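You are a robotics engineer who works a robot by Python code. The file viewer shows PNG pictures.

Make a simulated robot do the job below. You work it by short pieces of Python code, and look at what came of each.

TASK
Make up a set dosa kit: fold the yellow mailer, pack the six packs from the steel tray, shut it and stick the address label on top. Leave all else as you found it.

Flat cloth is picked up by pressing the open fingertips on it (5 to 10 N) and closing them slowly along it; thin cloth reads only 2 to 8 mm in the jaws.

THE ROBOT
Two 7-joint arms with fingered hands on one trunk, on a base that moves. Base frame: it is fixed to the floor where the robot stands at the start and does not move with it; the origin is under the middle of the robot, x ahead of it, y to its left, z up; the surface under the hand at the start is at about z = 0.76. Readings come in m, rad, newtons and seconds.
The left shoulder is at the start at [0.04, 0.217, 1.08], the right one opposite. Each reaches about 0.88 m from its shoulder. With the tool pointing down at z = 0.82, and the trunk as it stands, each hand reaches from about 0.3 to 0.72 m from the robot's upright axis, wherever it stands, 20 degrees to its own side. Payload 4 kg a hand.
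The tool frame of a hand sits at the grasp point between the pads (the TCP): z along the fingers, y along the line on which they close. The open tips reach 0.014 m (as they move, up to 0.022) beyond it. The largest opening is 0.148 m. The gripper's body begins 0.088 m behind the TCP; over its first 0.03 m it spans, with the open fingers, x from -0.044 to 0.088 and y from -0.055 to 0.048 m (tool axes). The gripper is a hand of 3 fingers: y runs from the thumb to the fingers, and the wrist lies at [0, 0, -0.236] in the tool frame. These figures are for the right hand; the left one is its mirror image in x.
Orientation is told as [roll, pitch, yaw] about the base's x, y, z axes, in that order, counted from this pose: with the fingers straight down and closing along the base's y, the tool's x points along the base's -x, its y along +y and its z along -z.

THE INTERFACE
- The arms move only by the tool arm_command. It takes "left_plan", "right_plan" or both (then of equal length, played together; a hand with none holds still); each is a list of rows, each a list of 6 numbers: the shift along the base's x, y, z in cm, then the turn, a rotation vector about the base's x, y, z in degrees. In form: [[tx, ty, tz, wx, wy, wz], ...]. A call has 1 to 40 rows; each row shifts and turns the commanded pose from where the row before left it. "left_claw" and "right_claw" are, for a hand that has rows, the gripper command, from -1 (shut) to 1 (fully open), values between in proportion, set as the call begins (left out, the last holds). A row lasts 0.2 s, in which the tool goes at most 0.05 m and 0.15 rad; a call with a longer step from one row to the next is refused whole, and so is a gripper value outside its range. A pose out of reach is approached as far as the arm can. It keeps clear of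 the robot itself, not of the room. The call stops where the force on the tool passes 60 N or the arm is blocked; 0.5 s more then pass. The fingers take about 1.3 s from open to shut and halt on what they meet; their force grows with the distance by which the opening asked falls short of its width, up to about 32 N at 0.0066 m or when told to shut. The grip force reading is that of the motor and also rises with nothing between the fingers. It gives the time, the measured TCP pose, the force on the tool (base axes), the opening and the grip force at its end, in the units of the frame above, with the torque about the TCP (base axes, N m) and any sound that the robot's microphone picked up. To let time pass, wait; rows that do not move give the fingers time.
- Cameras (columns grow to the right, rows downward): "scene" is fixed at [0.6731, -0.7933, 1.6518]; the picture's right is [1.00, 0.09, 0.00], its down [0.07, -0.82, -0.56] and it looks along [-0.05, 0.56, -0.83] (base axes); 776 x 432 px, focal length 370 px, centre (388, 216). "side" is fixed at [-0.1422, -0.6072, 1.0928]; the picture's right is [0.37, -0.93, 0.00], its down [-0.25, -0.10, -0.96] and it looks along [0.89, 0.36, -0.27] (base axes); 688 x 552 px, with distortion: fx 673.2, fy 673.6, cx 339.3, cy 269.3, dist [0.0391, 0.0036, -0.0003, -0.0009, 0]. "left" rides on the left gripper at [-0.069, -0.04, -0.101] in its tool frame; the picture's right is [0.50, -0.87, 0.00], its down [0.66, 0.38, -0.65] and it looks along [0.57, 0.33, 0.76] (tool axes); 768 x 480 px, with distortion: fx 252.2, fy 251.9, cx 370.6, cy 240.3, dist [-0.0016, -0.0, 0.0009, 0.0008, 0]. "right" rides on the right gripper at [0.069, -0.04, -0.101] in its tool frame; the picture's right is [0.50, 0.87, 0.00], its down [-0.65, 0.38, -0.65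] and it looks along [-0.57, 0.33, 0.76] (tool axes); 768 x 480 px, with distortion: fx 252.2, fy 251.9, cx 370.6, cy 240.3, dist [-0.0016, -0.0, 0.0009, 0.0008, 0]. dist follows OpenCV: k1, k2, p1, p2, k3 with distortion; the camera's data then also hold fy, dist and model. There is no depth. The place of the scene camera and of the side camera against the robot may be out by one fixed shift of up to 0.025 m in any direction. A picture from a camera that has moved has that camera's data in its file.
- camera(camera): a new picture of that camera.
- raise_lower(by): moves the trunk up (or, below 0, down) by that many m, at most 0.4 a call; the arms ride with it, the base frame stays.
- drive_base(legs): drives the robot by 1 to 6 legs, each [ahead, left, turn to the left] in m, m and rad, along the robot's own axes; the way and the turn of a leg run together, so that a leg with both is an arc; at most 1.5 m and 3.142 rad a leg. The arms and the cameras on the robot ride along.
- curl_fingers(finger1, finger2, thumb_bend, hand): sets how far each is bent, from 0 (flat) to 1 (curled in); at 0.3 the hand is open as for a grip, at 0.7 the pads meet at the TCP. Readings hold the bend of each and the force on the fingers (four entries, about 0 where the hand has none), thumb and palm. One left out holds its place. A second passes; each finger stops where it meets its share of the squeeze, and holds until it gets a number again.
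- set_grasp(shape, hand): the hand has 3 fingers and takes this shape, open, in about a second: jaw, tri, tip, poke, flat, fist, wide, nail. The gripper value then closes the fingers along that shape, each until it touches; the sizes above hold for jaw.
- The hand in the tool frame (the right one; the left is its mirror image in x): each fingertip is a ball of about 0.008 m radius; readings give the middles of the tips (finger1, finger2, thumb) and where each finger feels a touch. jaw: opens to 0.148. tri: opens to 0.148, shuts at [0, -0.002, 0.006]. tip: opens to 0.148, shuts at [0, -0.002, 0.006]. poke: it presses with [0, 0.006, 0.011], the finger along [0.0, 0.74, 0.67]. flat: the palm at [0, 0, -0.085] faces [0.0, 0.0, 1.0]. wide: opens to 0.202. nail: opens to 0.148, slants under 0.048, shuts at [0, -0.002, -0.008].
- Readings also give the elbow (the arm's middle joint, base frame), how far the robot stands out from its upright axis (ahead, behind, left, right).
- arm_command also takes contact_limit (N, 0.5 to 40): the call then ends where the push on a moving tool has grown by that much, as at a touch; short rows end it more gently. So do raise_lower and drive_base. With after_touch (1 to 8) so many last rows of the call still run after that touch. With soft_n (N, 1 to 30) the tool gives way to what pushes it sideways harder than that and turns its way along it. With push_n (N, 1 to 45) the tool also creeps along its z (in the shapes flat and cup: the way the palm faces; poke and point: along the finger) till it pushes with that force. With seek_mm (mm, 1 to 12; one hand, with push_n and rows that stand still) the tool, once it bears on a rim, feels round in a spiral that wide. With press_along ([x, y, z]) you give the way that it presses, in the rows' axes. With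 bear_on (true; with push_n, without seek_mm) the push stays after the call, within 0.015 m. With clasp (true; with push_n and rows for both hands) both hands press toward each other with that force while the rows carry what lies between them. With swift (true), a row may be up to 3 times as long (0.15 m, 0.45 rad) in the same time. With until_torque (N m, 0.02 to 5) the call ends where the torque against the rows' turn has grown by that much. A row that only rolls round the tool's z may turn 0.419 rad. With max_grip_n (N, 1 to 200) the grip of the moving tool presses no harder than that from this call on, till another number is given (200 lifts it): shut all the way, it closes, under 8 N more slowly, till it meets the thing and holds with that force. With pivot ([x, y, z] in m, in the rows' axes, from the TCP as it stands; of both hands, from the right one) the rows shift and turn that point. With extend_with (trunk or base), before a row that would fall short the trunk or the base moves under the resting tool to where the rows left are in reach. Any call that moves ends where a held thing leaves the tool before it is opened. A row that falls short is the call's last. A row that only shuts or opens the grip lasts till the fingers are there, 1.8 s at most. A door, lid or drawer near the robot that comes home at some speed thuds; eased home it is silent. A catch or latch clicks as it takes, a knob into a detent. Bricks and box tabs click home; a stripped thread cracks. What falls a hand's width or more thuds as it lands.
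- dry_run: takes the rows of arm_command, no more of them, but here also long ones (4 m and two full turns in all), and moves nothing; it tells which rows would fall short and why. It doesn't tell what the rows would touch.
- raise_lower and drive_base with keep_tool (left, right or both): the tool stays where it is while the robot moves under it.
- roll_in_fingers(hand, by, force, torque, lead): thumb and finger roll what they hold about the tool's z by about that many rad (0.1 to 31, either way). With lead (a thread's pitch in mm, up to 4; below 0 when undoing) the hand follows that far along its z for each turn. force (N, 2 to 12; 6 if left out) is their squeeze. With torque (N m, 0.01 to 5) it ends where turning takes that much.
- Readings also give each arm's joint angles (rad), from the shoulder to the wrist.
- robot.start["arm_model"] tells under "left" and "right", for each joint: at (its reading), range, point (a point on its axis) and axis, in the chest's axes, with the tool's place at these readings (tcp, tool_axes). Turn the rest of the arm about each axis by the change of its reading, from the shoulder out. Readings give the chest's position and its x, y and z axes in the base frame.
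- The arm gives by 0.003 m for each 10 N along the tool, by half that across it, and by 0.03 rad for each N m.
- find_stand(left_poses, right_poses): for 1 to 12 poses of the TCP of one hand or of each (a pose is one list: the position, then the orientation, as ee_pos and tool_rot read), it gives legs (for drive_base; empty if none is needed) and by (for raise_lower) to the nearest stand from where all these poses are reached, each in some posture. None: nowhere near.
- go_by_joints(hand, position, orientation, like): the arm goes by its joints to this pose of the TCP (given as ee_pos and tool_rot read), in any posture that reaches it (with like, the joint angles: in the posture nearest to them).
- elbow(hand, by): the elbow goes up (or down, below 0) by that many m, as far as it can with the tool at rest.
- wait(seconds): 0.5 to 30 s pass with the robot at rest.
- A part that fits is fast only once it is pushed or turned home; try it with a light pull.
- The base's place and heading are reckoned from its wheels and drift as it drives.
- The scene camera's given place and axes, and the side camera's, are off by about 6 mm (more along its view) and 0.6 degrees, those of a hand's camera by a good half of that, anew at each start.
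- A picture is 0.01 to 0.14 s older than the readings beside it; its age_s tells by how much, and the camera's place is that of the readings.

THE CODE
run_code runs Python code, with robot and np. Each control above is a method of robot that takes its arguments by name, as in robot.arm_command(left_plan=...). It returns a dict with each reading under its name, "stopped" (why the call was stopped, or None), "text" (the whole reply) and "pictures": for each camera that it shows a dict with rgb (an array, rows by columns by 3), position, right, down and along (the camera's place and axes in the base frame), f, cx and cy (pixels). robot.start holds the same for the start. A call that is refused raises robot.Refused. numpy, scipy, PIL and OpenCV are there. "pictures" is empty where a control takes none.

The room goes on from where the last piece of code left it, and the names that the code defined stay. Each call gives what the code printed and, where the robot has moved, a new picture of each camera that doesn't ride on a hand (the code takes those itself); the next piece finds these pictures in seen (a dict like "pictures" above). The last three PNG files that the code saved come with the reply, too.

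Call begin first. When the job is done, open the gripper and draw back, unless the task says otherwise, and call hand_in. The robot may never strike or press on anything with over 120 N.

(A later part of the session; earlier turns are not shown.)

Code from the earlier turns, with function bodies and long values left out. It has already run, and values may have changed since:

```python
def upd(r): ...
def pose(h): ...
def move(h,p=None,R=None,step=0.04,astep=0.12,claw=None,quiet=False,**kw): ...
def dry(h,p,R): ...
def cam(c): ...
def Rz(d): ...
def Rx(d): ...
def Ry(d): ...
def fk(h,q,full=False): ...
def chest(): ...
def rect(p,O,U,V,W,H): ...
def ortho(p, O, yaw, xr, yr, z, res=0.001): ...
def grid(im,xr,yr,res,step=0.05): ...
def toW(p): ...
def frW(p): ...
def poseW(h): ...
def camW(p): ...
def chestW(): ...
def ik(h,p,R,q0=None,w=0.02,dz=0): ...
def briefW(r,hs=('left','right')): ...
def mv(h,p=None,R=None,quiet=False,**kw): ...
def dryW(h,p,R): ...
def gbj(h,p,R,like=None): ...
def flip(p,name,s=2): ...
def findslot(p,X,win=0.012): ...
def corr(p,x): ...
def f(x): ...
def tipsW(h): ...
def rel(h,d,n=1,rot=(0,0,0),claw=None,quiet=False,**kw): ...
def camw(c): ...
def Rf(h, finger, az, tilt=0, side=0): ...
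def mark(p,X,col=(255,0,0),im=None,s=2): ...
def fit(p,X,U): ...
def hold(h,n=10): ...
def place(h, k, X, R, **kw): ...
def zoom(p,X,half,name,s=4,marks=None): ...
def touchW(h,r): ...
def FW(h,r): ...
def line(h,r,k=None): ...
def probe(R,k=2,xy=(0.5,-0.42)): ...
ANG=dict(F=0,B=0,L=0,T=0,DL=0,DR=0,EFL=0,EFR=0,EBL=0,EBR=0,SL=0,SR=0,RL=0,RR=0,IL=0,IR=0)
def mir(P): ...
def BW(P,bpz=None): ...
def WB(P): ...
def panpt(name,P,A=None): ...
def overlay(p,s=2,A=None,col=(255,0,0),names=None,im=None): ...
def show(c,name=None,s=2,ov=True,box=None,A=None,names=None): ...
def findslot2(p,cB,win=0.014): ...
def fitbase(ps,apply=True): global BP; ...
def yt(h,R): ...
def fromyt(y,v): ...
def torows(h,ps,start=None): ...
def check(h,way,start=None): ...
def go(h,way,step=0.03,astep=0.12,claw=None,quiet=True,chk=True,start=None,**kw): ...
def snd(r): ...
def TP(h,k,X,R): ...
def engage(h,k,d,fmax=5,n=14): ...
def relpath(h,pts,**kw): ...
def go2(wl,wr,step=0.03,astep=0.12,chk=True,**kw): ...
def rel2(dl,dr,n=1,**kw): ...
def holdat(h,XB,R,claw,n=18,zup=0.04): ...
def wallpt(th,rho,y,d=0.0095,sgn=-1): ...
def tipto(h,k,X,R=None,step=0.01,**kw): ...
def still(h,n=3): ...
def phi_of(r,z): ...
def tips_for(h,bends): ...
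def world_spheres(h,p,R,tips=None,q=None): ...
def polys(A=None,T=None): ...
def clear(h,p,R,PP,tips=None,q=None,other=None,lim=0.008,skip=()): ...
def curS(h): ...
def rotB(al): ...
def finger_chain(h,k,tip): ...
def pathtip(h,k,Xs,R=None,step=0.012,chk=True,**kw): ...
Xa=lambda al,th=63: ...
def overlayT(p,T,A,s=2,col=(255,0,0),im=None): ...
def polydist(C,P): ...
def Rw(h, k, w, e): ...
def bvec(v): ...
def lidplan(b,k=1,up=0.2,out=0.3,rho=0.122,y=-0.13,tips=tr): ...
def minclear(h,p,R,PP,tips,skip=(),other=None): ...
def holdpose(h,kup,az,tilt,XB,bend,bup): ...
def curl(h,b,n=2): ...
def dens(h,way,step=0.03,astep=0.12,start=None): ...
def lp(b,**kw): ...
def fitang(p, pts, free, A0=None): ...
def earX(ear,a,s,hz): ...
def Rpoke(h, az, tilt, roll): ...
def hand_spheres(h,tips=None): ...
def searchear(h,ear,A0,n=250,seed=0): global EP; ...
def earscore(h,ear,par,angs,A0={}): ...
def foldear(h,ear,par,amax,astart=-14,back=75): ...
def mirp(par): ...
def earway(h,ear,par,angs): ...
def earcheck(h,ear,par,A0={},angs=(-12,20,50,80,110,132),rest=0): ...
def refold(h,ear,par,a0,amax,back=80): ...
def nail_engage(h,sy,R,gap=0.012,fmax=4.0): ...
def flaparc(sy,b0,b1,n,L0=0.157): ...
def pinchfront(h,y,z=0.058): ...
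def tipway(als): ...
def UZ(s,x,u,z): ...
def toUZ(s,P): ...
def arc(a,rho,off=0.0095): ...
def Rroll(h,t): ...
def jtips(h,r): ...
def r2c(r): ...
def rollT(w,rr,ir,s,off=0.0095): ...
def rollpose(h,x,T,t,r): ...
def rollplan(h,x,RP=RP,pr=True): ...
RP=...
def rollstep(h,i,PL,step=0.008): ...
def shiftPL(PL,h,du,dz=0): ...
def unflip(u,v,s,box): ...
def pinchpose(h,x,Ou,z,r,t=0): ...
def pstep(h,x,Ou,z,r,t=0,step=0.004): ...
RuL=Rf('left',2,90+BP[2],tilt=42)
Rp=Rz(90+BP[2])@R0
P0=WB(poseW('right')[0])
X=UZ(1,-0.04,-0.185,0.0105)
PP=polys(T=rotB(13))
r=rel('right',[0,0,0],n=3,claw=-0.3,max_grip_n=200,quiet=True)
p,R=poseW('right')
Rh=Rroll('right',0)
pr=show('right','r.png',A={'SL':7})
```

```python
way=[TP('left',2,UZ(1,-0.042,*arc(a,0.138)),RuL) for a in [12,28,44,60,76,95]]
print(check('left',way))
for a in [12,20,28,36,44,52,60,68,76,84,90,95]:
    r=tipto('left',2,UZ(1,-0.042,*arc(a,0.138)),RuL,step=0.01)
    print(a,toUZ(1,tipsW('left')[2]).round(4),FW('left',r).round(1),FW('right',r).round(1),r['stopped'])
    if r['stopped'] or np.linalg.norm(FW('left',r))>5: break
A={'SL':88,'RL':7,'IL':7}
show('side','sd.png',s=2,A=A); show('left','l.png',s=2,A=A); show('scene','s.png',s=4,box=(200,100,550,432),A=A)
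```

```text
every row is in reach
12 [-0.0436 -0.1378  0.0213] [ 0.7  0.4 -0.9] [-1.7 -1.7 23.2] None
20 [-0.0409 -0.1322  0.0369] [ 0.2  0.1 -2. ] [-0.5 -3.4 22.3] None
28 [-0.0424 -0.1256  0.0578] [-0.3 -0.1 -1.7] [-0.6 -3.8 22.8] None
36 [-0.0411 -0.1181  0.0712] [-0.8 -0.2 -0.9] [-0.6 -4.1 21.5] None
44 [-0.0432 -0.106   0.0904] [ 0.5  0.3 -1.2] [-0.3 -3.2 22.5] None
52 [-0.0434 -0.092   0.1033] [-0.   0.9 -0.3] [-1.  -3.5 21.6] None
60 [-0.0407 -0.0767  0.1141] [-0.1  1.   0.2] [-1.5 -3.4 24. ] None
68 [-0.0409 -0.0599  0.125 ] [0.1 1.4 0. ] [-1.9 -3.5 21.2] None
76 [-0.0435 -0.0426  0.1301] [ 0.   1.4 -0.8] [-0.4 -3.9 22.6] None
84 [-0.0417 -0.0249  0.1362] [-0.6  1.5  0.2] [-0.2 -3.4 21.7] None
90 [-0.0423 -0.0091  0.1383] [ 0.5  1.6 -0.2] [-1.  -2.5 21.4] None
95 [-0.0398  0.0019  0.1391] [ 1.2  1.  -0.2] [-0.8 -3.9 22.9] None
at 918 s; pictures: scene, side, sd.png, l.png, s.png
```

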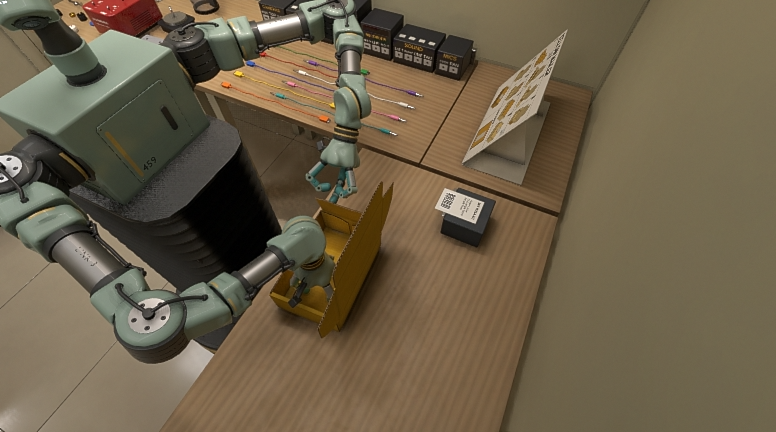

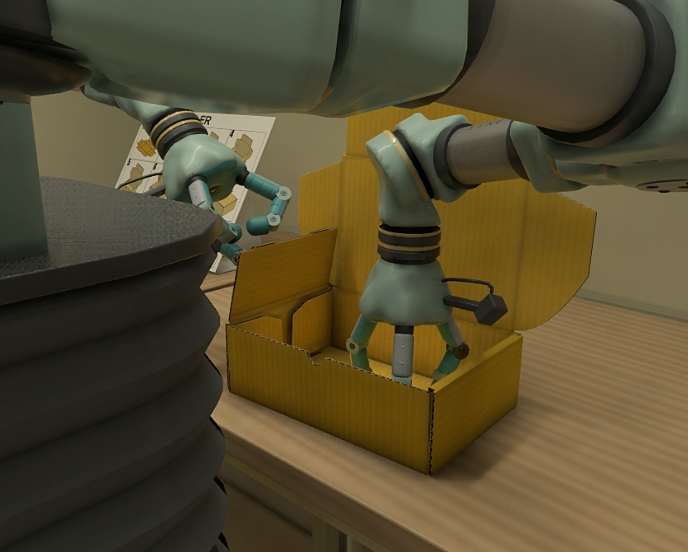

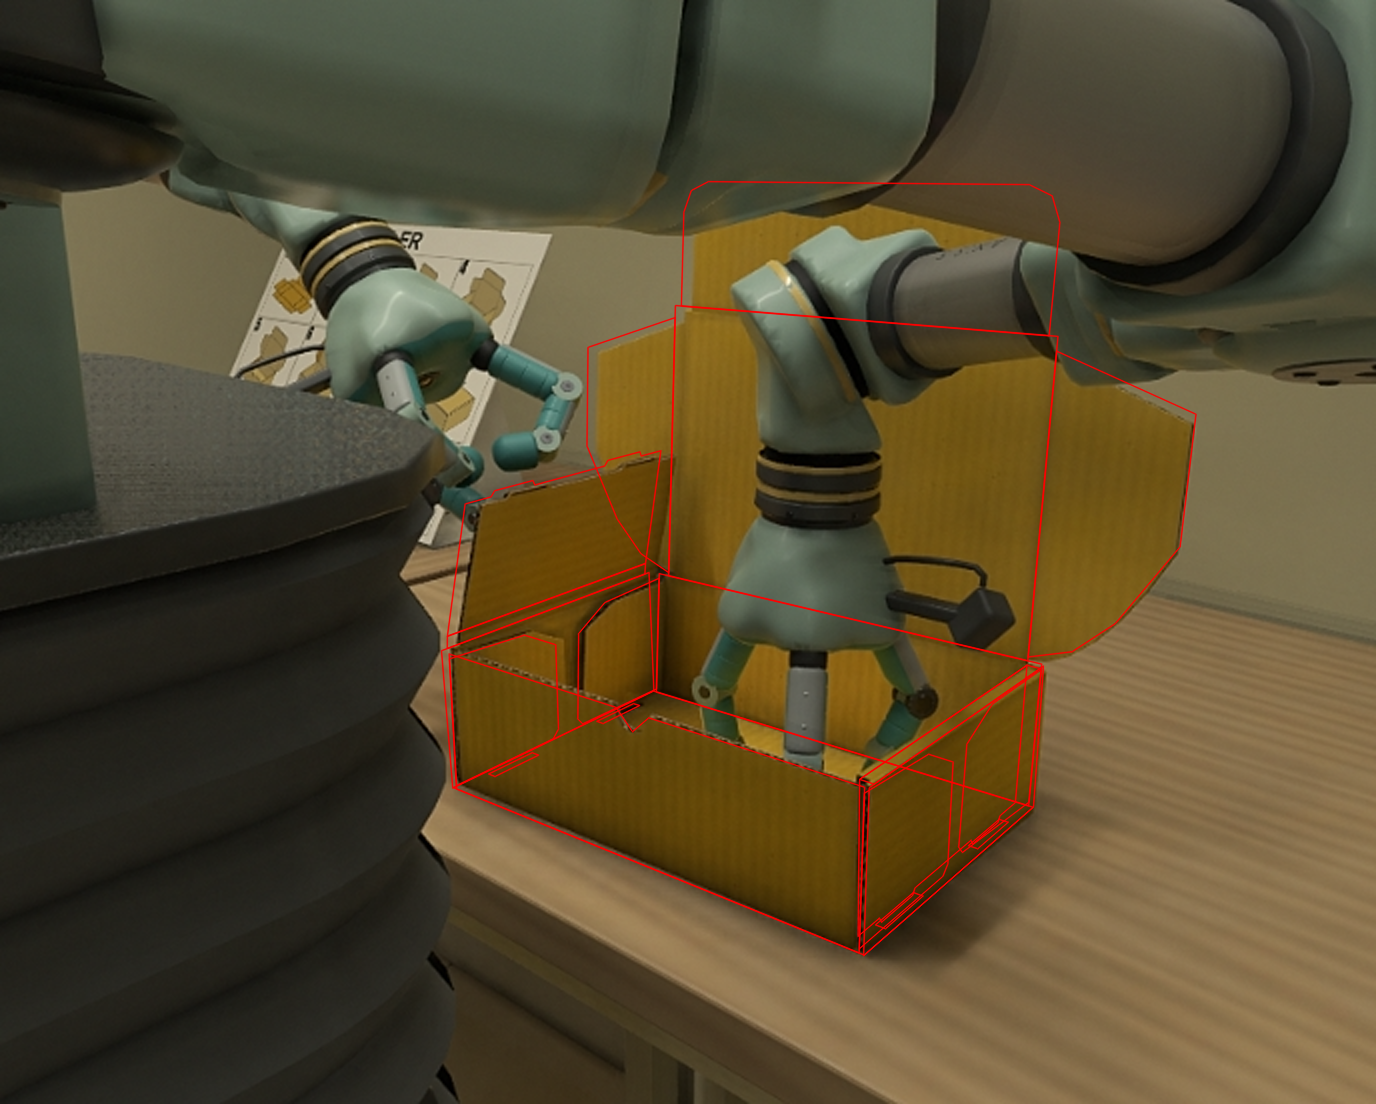

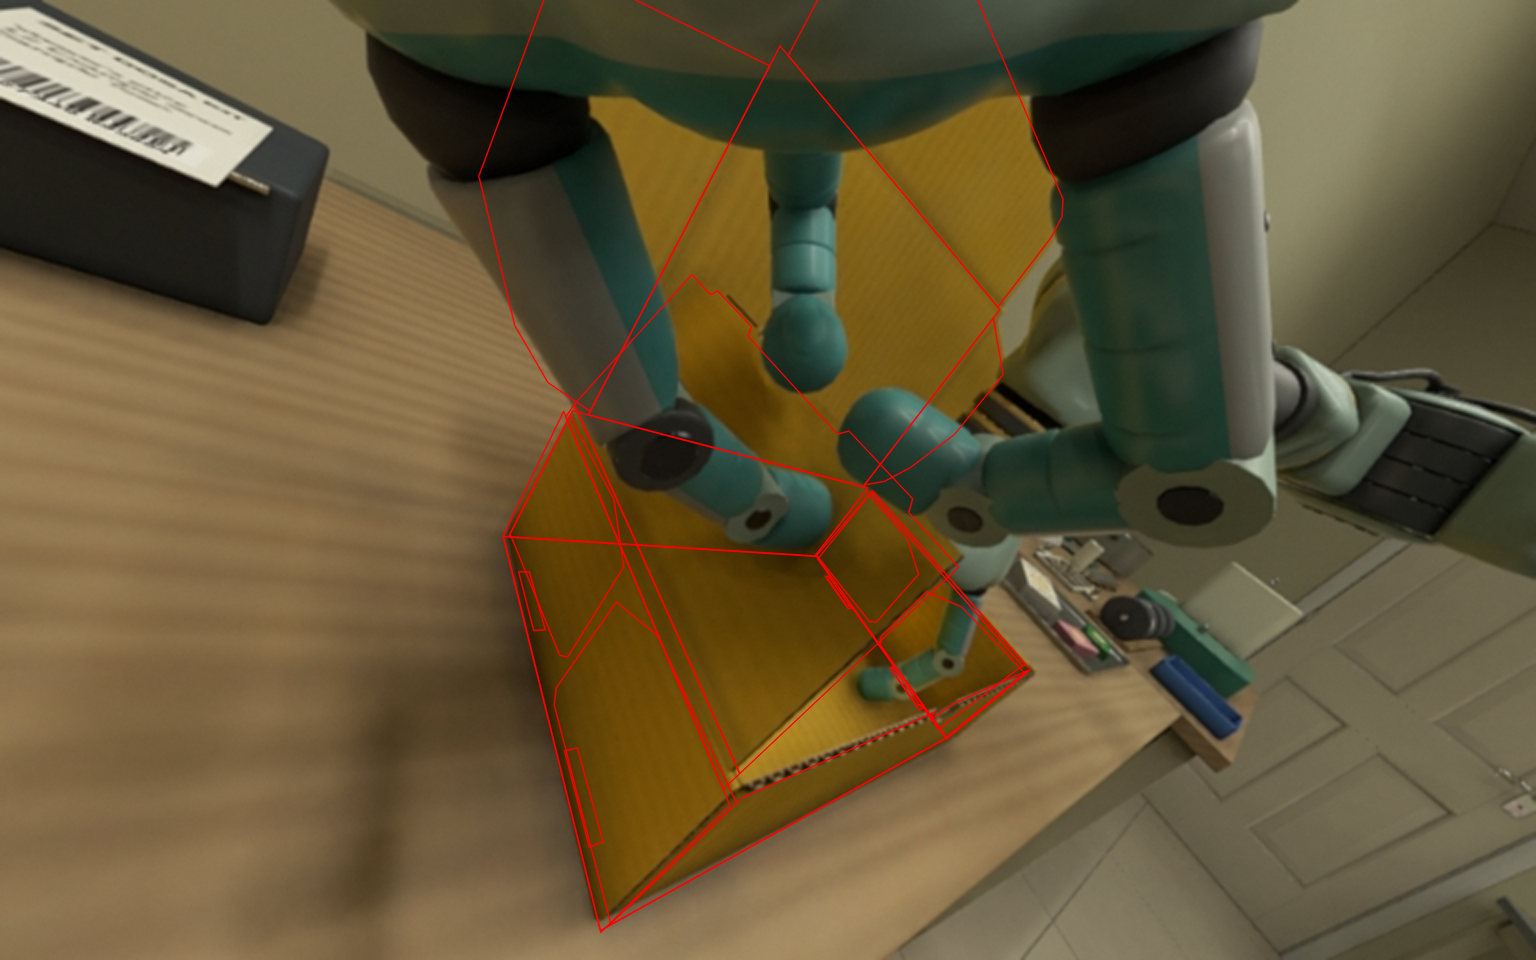

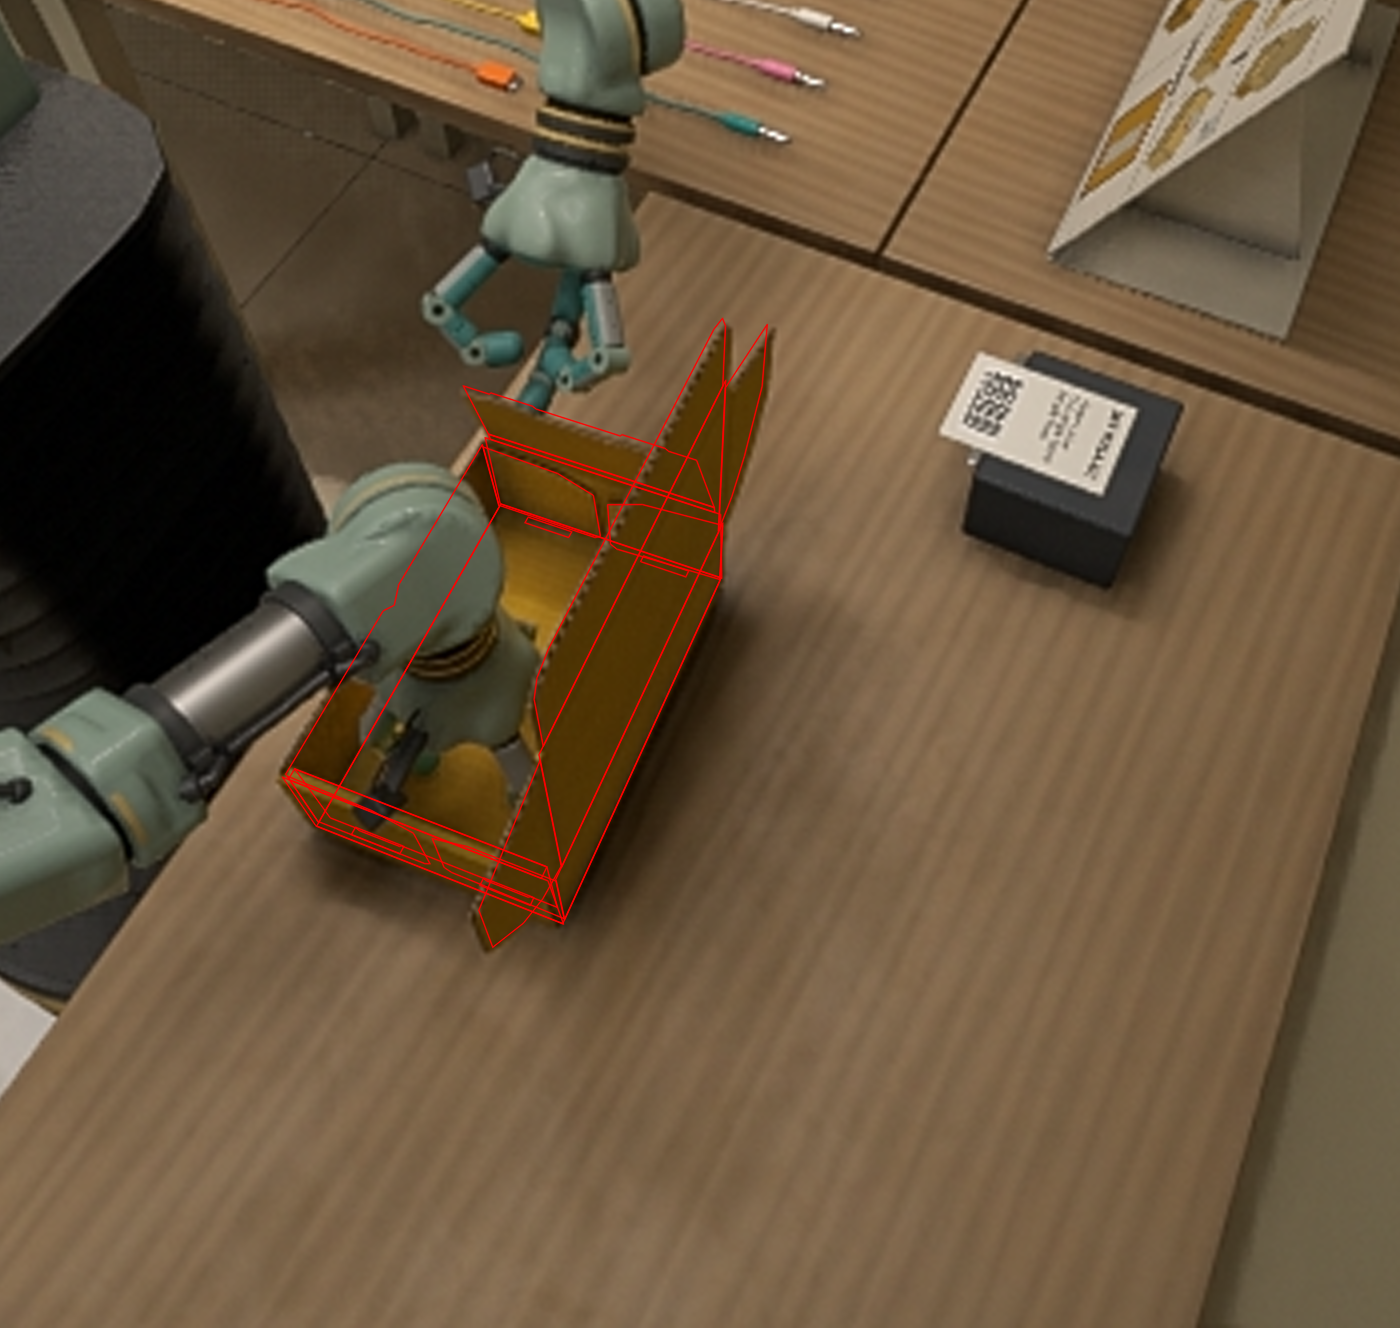

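```python
r=pathtip('left',2,[UZ(1,-0.042,*arc(a,0.140)) for a in [85,75,65,55,48]]+[UZ(1,-0.042,-0.135,0.10),UZ(1,-0.042,-0.17,0.11),UZ(1,-0.02,-0.19,0.16)],RuL,step=0.012)
ANG.update(SL=57,RL=2,IL=2)
upd(robot.set_grasp(shape='jaw',hand='left'))
rel('left',[0,0,0],n=2,claw=0.0,quiet=True)
PLl=rollplan('left',-0.01,RP,pr=True)
way=[(UZ(1,-0.02,-0.19,0.14),Rroll('left',45)),(PLl[0][0]+bvec([0,0.03,-0.01]),PLl[0][1])]
print(check('left',way+[(p,R) for p,R,*_ in PLl]))
go('left',way,claw=0.0)
show('left','l.png',s=2); show('scene','s.png',s=4,box=(200,100,550,432))
```

```text
57 4 T [-0.104  0.103] O [-0.049 -0.152  0.056] r 0.045 ik 0.000 
57 4 T [-0.085  0.114] O [-0.049 -0.132  0.066] r 0.045 ik 0.000 f1dist/IL 1, f1mid/IL 2, f1tip/IL 4
70 14 T [-0.044  0.135] O [-0.049 -0.091  0.087] r 0.045 ik 0.000 f1tip/IL 0, f1dist/IL 1, f1mid/IL 8
80 16 T [-0.017  0.14 ] O [-0.049 -0.065  0.092] r 0.045 ik 0.000 f1tip/IL 1, f1dist/IL 2
88 16 T [0.002 0.14 ] O [-0.049 -0.046  0.092] r 0.045 ik 0.000 f1tip/IL 1, f1dist/IL 3
89 30 T [0.016 0.133] O [-0.049 -0.031  0.085] r 0.045 ik 0.000 f1tip/IL 0, f1dist/IL 4
89 45 T [0.027 0.125] O [-0.049 -0.023  0.08 ] r 0.045 ik 0.000 f1tip/IL 0, f1dist/IL 5
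89 60 T [0.037 0.115] O [-0.049 -0.017  0.075] r 0.045 ik 0.000 f1tip/IL 0, f1dist/IL 5, f2tip/SL 6, f0tip/SL 6, f0tip/RL 6, f2tip/RL 6
89 75 T [0.045 0.104] O [-0.049 -0.013  0.069] r 0.045 ik 0.000 f1tip/IL 0, f0tip/SL 3, f2tip/SL 3, f1dist/IL 5, f2tip/RL 6, f0tip/RL 6, f0dist/SL 6
89 90 T [0.049 0.091] O [-0.048 -0.01   0.064] r 0.044 ik 0.000 f0tip/SL 0, f2tip/SL 0, f1tip/IL 0, f0dist/SL 3, f2dist/SL 3, f0tip/EFL 4, f1dist/IL 5
89 105 T [0.05  0.078] O [-0.047 -0.011  0.057] r 0.042 ik 0.000 f0tip/SL 0, f2tip/SL 0, f1tip/IL 1, f0dist/SL 3, f2dist/SL 3, f0tip/EFL 4, f1dist/IL 5
89 120 T [0.048 0.066] O [-0.045 -0.011  0.052] r 0.040 ik 0.000 f1tip/IL 1, f2tip/SL 1, f0tip/SL 1, f2dist/SL 2, f0dist/SL 2, f0tip/EFL 4, f1dist/IL 5
89 135 T [0.043 0.055] O [-0.041 -0.011  0.048] r 0.036 ik 0.000 f1tip/IL 0, f0tip/SL 1, f2tip/SL 1, f2dist/SL 2, f0dist/SL 2, f0tip/EFL 4, f1dist/IL 5
89 150 T [0.036 0.046] O [-0.037 -0.011  0.043] r 0.031 ik 0.000 f1tip/IL 0, f0tip/SL 1, f2tip/SL 1, f2dist/SL 2, f0dist/SL 2, f0tip/EFL 4, f1dist/IL 5
89 165 T [0.027 0.039] O [-0.031 -0.01   0.039] r 0.025 ik 0.000 f1tip/IL 0, f0tip/SL 1, f2tip/SL 1, f2dist/SL 2, f0dist/SL 2, f0tip/EFL 4, f1dist/IL 4
90 180 T [0.016 0.035] O [-0.026 -0.011  0.035] r 0.018 ik 0.000 f1tip/IL 0, f2tip/SL 1, f0tip/SL 2, f2dist/SL 2, f0dist/SL 2, f1dist/IL 3, f0tip/EFL 4
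every row is in reach
at 930 s; pictures: scene, side, l.png, s.png
```

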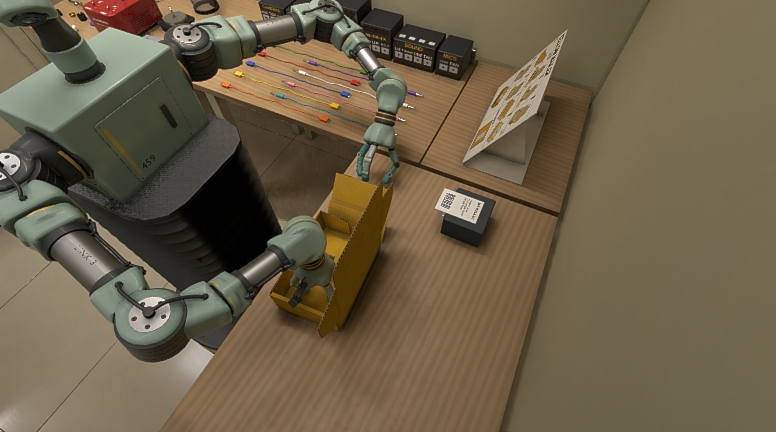

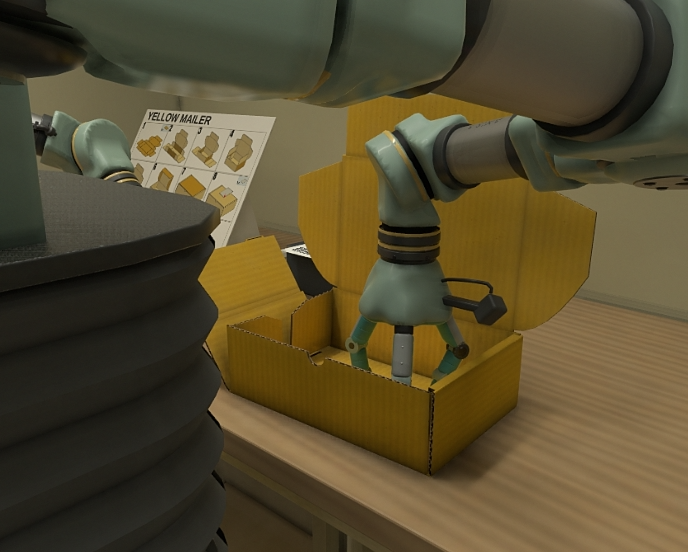

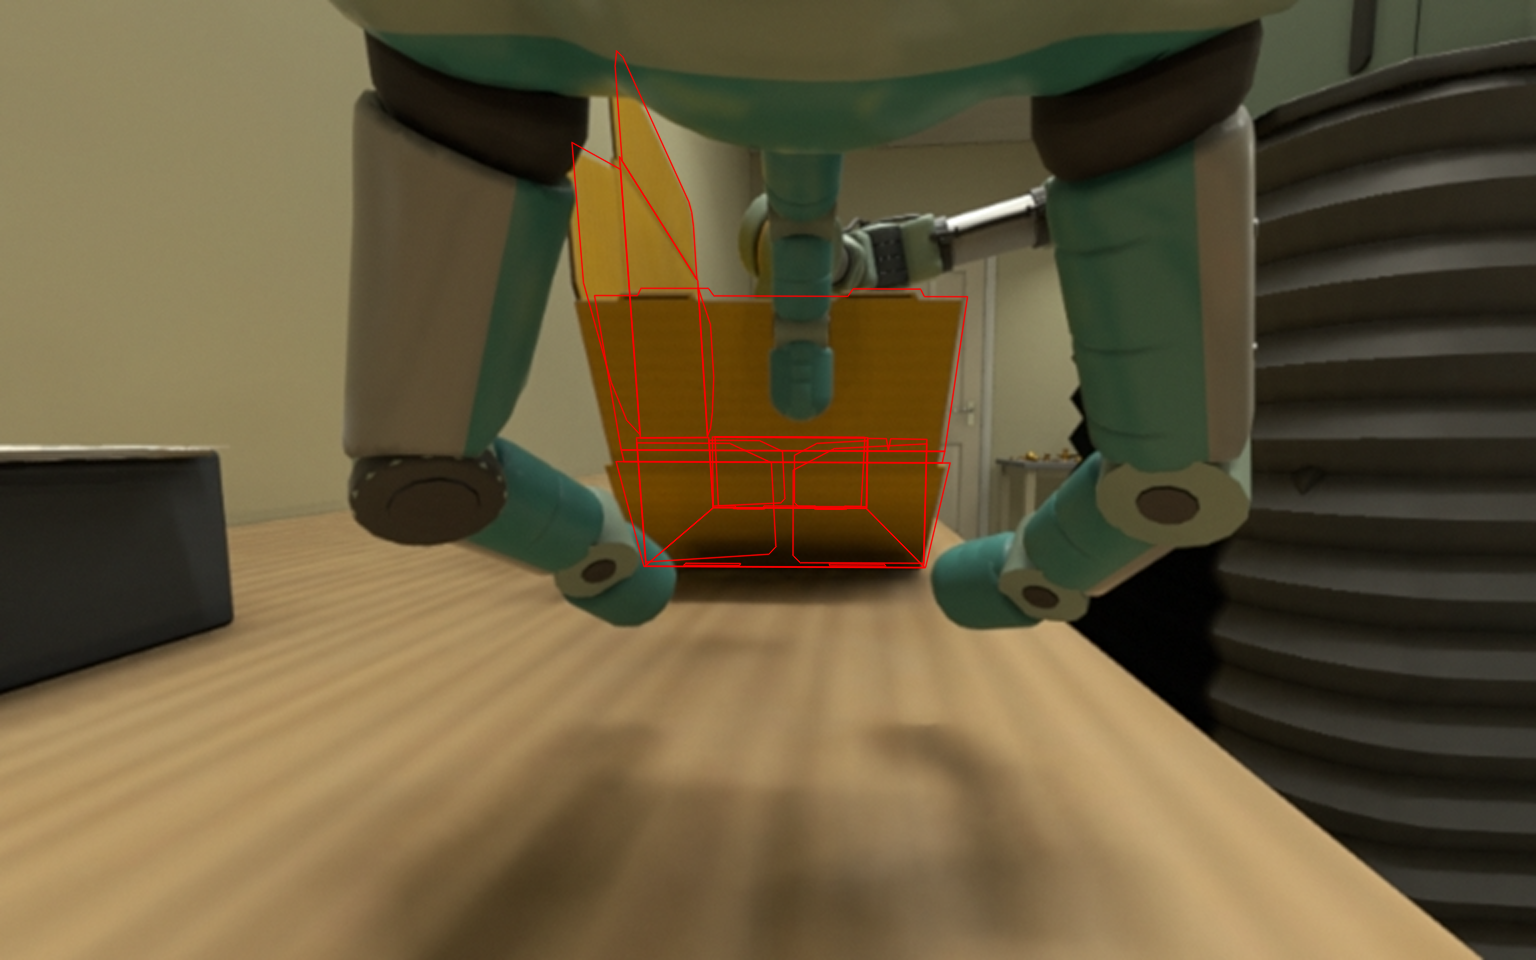

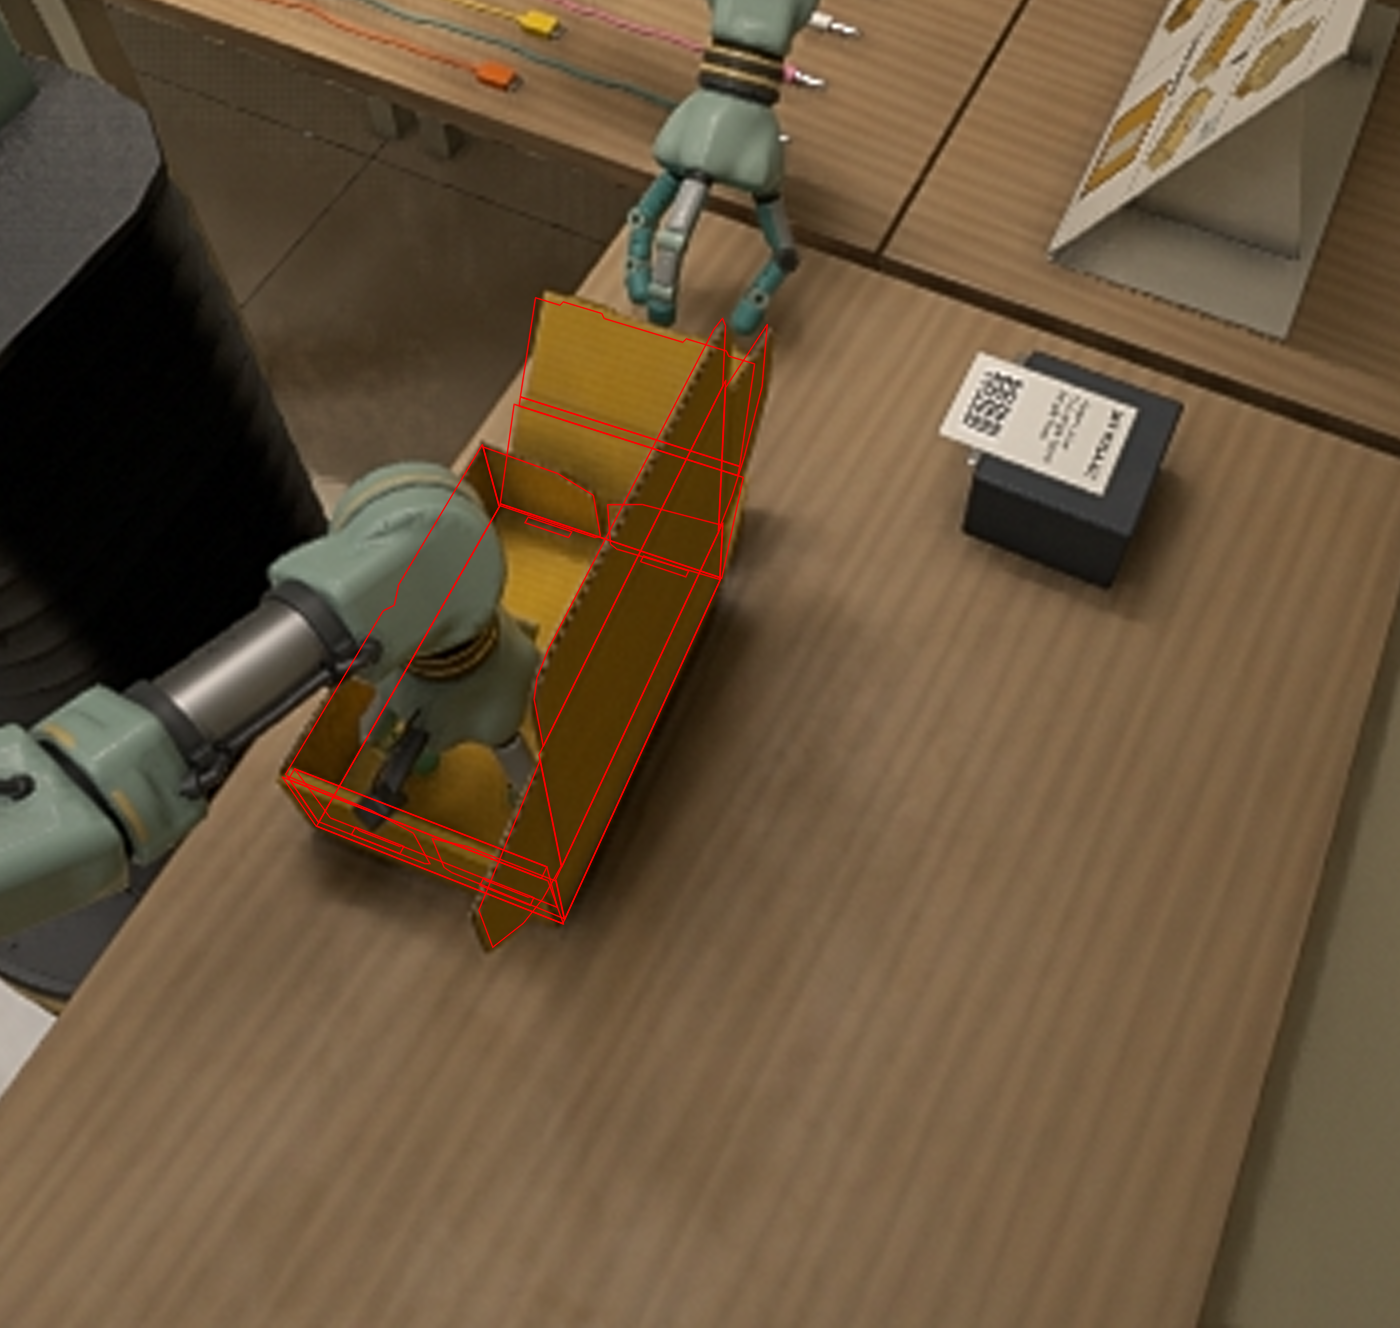

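```python
PLl2=shiftPL(PLl,'left',-0.0018)
for i in range(13):
    r=rollstep('left',i,PLl if i<9 else PLl2,step=0.008 if i<8 else 0.004)
    if r['stopped'] or np.linalg.norm(FW('left',r))>11: break
A=PLl[i][4]
show('side','sd.png',s=2,A=A); show('right','r.png',s=2,A=A); show('scene','s.png',s=4,box=(200,100,550,432),A=A)
```

```text
0 [57, 2, 2] T want [-0.104  0.103] is [-0.1051  0.1058] O [-0.1539  0.0591] [-0.1534  0.059 ] F [0.9 0.2 0.4] ff [0.1, 0.0, 0.0, 0.1, 0.0, 0.0] o [ 0.8 -1.8 22.6] 
1 [57, 2, 2] T want [-0.085  0.114] is [-0.0827  0.1122] O [-0.1317  0.0655] [-0.1304  0.0652] F [-1.1  0.   0.3] ff [0.0, 0.2, 0.0, 0.0, 0.0, 0.0] o [-0.3 -2.4 21.4] 
2 [70, 7, 7] T want [-0.044  0.135] is [-0.0448  0.1355] O [-0.0929  0.0884] [-0.0923  0.088 ] F [ 0.7  0.2 -0.5] ff [0.0, 0.4, 0.0, 0.0, 0.2, 0.0] o [ 0.2 -2.5 22.6] 
3 [80, 8, 8] T want [-0.017  0.14 ] is [-0.0175  0.14  ] O [-0.066   0.0934] [-0.0656  0.0937] F [-0.4  0.  -0.6] ff [0.1, 0.6, 0.0, 0.0, 0.0, 0.1] o [-0.7 -1.6 22.1] 
4 [88, 8, 8] T want [0.002 0.14 ] is [-0.0011  0.1397] O [-0.0477  0.092 ] [-0.047   0.0917] F [-0.8  0.2 -0.2] ff [0.0, 1.0, 0.0, 0.0, 0.0, 0.0] o [-0.2 -2.6 22.1] 
5 [89, 15, 15] T want [0.016 0.133] is [0.0161 0.1327] O [-0.0321  0.0857] [-0.0314  0.0851] F [-1.5  2.3  1.7] ff [0.1, 2.3, 0.0, 0.0, 0.0, 0.0] o [-0.1 -2.  22.7] 
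6 [89, 25, 20] T want [0.027 0.125] is [0.0268 0.1266] O [-0.024   0.0815] [-0.0229  0.0818] F [-0.4  1.7  2.5] ff [0.0, 2.8, 0.1, 0.1, 0.0, 0.0] o [ 0.3 -1.1 20.5] 
7 [89, 38, 22] T want [0.037 0.115] is [0.0373 0.1156] O [-0.0173  0.0761] [-0.0171  0.0759] F [-0.8  1.3  2.4] ff [0.0, 2.6, 0.0, 0.1, 0.0, 0.0] o [-1.2 -1.4 22.3] 
8 [89, 52, 23] T want [0.045 0.104] is [0.0457 0.1039] O [-0.0121  0.0694] [-0.0118  0.0692] F [-0.6  0.6  1.9] ff [0.0, 2.5, 0.0, 0.0, 0.1, 0.0] o [ 0.  -1.5 21.8] 
9 [89, 66, 24] T want [0.047 0.091] is [0.0475 0.0917] O [-0.0119  0.0632] [-0.0122  0.064 ] F [1.  0.3 2. ] ff [0.1, 2.1, 0.0, 0.0, 0.0, 0.1] o [-0.2 -1.2 22. ] 
10 [89, 80, 25] T want [0.048 0.078] is [0.0516 0.0777] O [-0.0116  0.0576] [-0.0123  0.0567] F [ 0.3 -0.1  2.8] ff [0.1, 2.0, 0.0, 0.1, 0.0, 0.1] o [ 0.2 -1.  21.1] 
11 [89, 88, 32] T want [0.046 0.066] is [0.0481 0.0665] O [-0.0123  0.0525] [-0.0119  0.0526] F [-0.2 -0.3  2.8] ff [0.1, 2.7, 0.0, 0.0, 0.1, 0.1] o [-1.  -1.4 21.8] 
12 [89, 90, 45] T want [0.041 0.055] is [0.0425 0.0562] O [-0.0135  0.0474] [-0.012   0.0479] F [ 0.2 -0.5  3.6] ff [0.1, 3.2, 0.0, 0.0, 0.0, 0.0] o [-0.4 -0.  21.4]
at 946 s; pictures: scene, side, sd.png, r.png, s.png
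```

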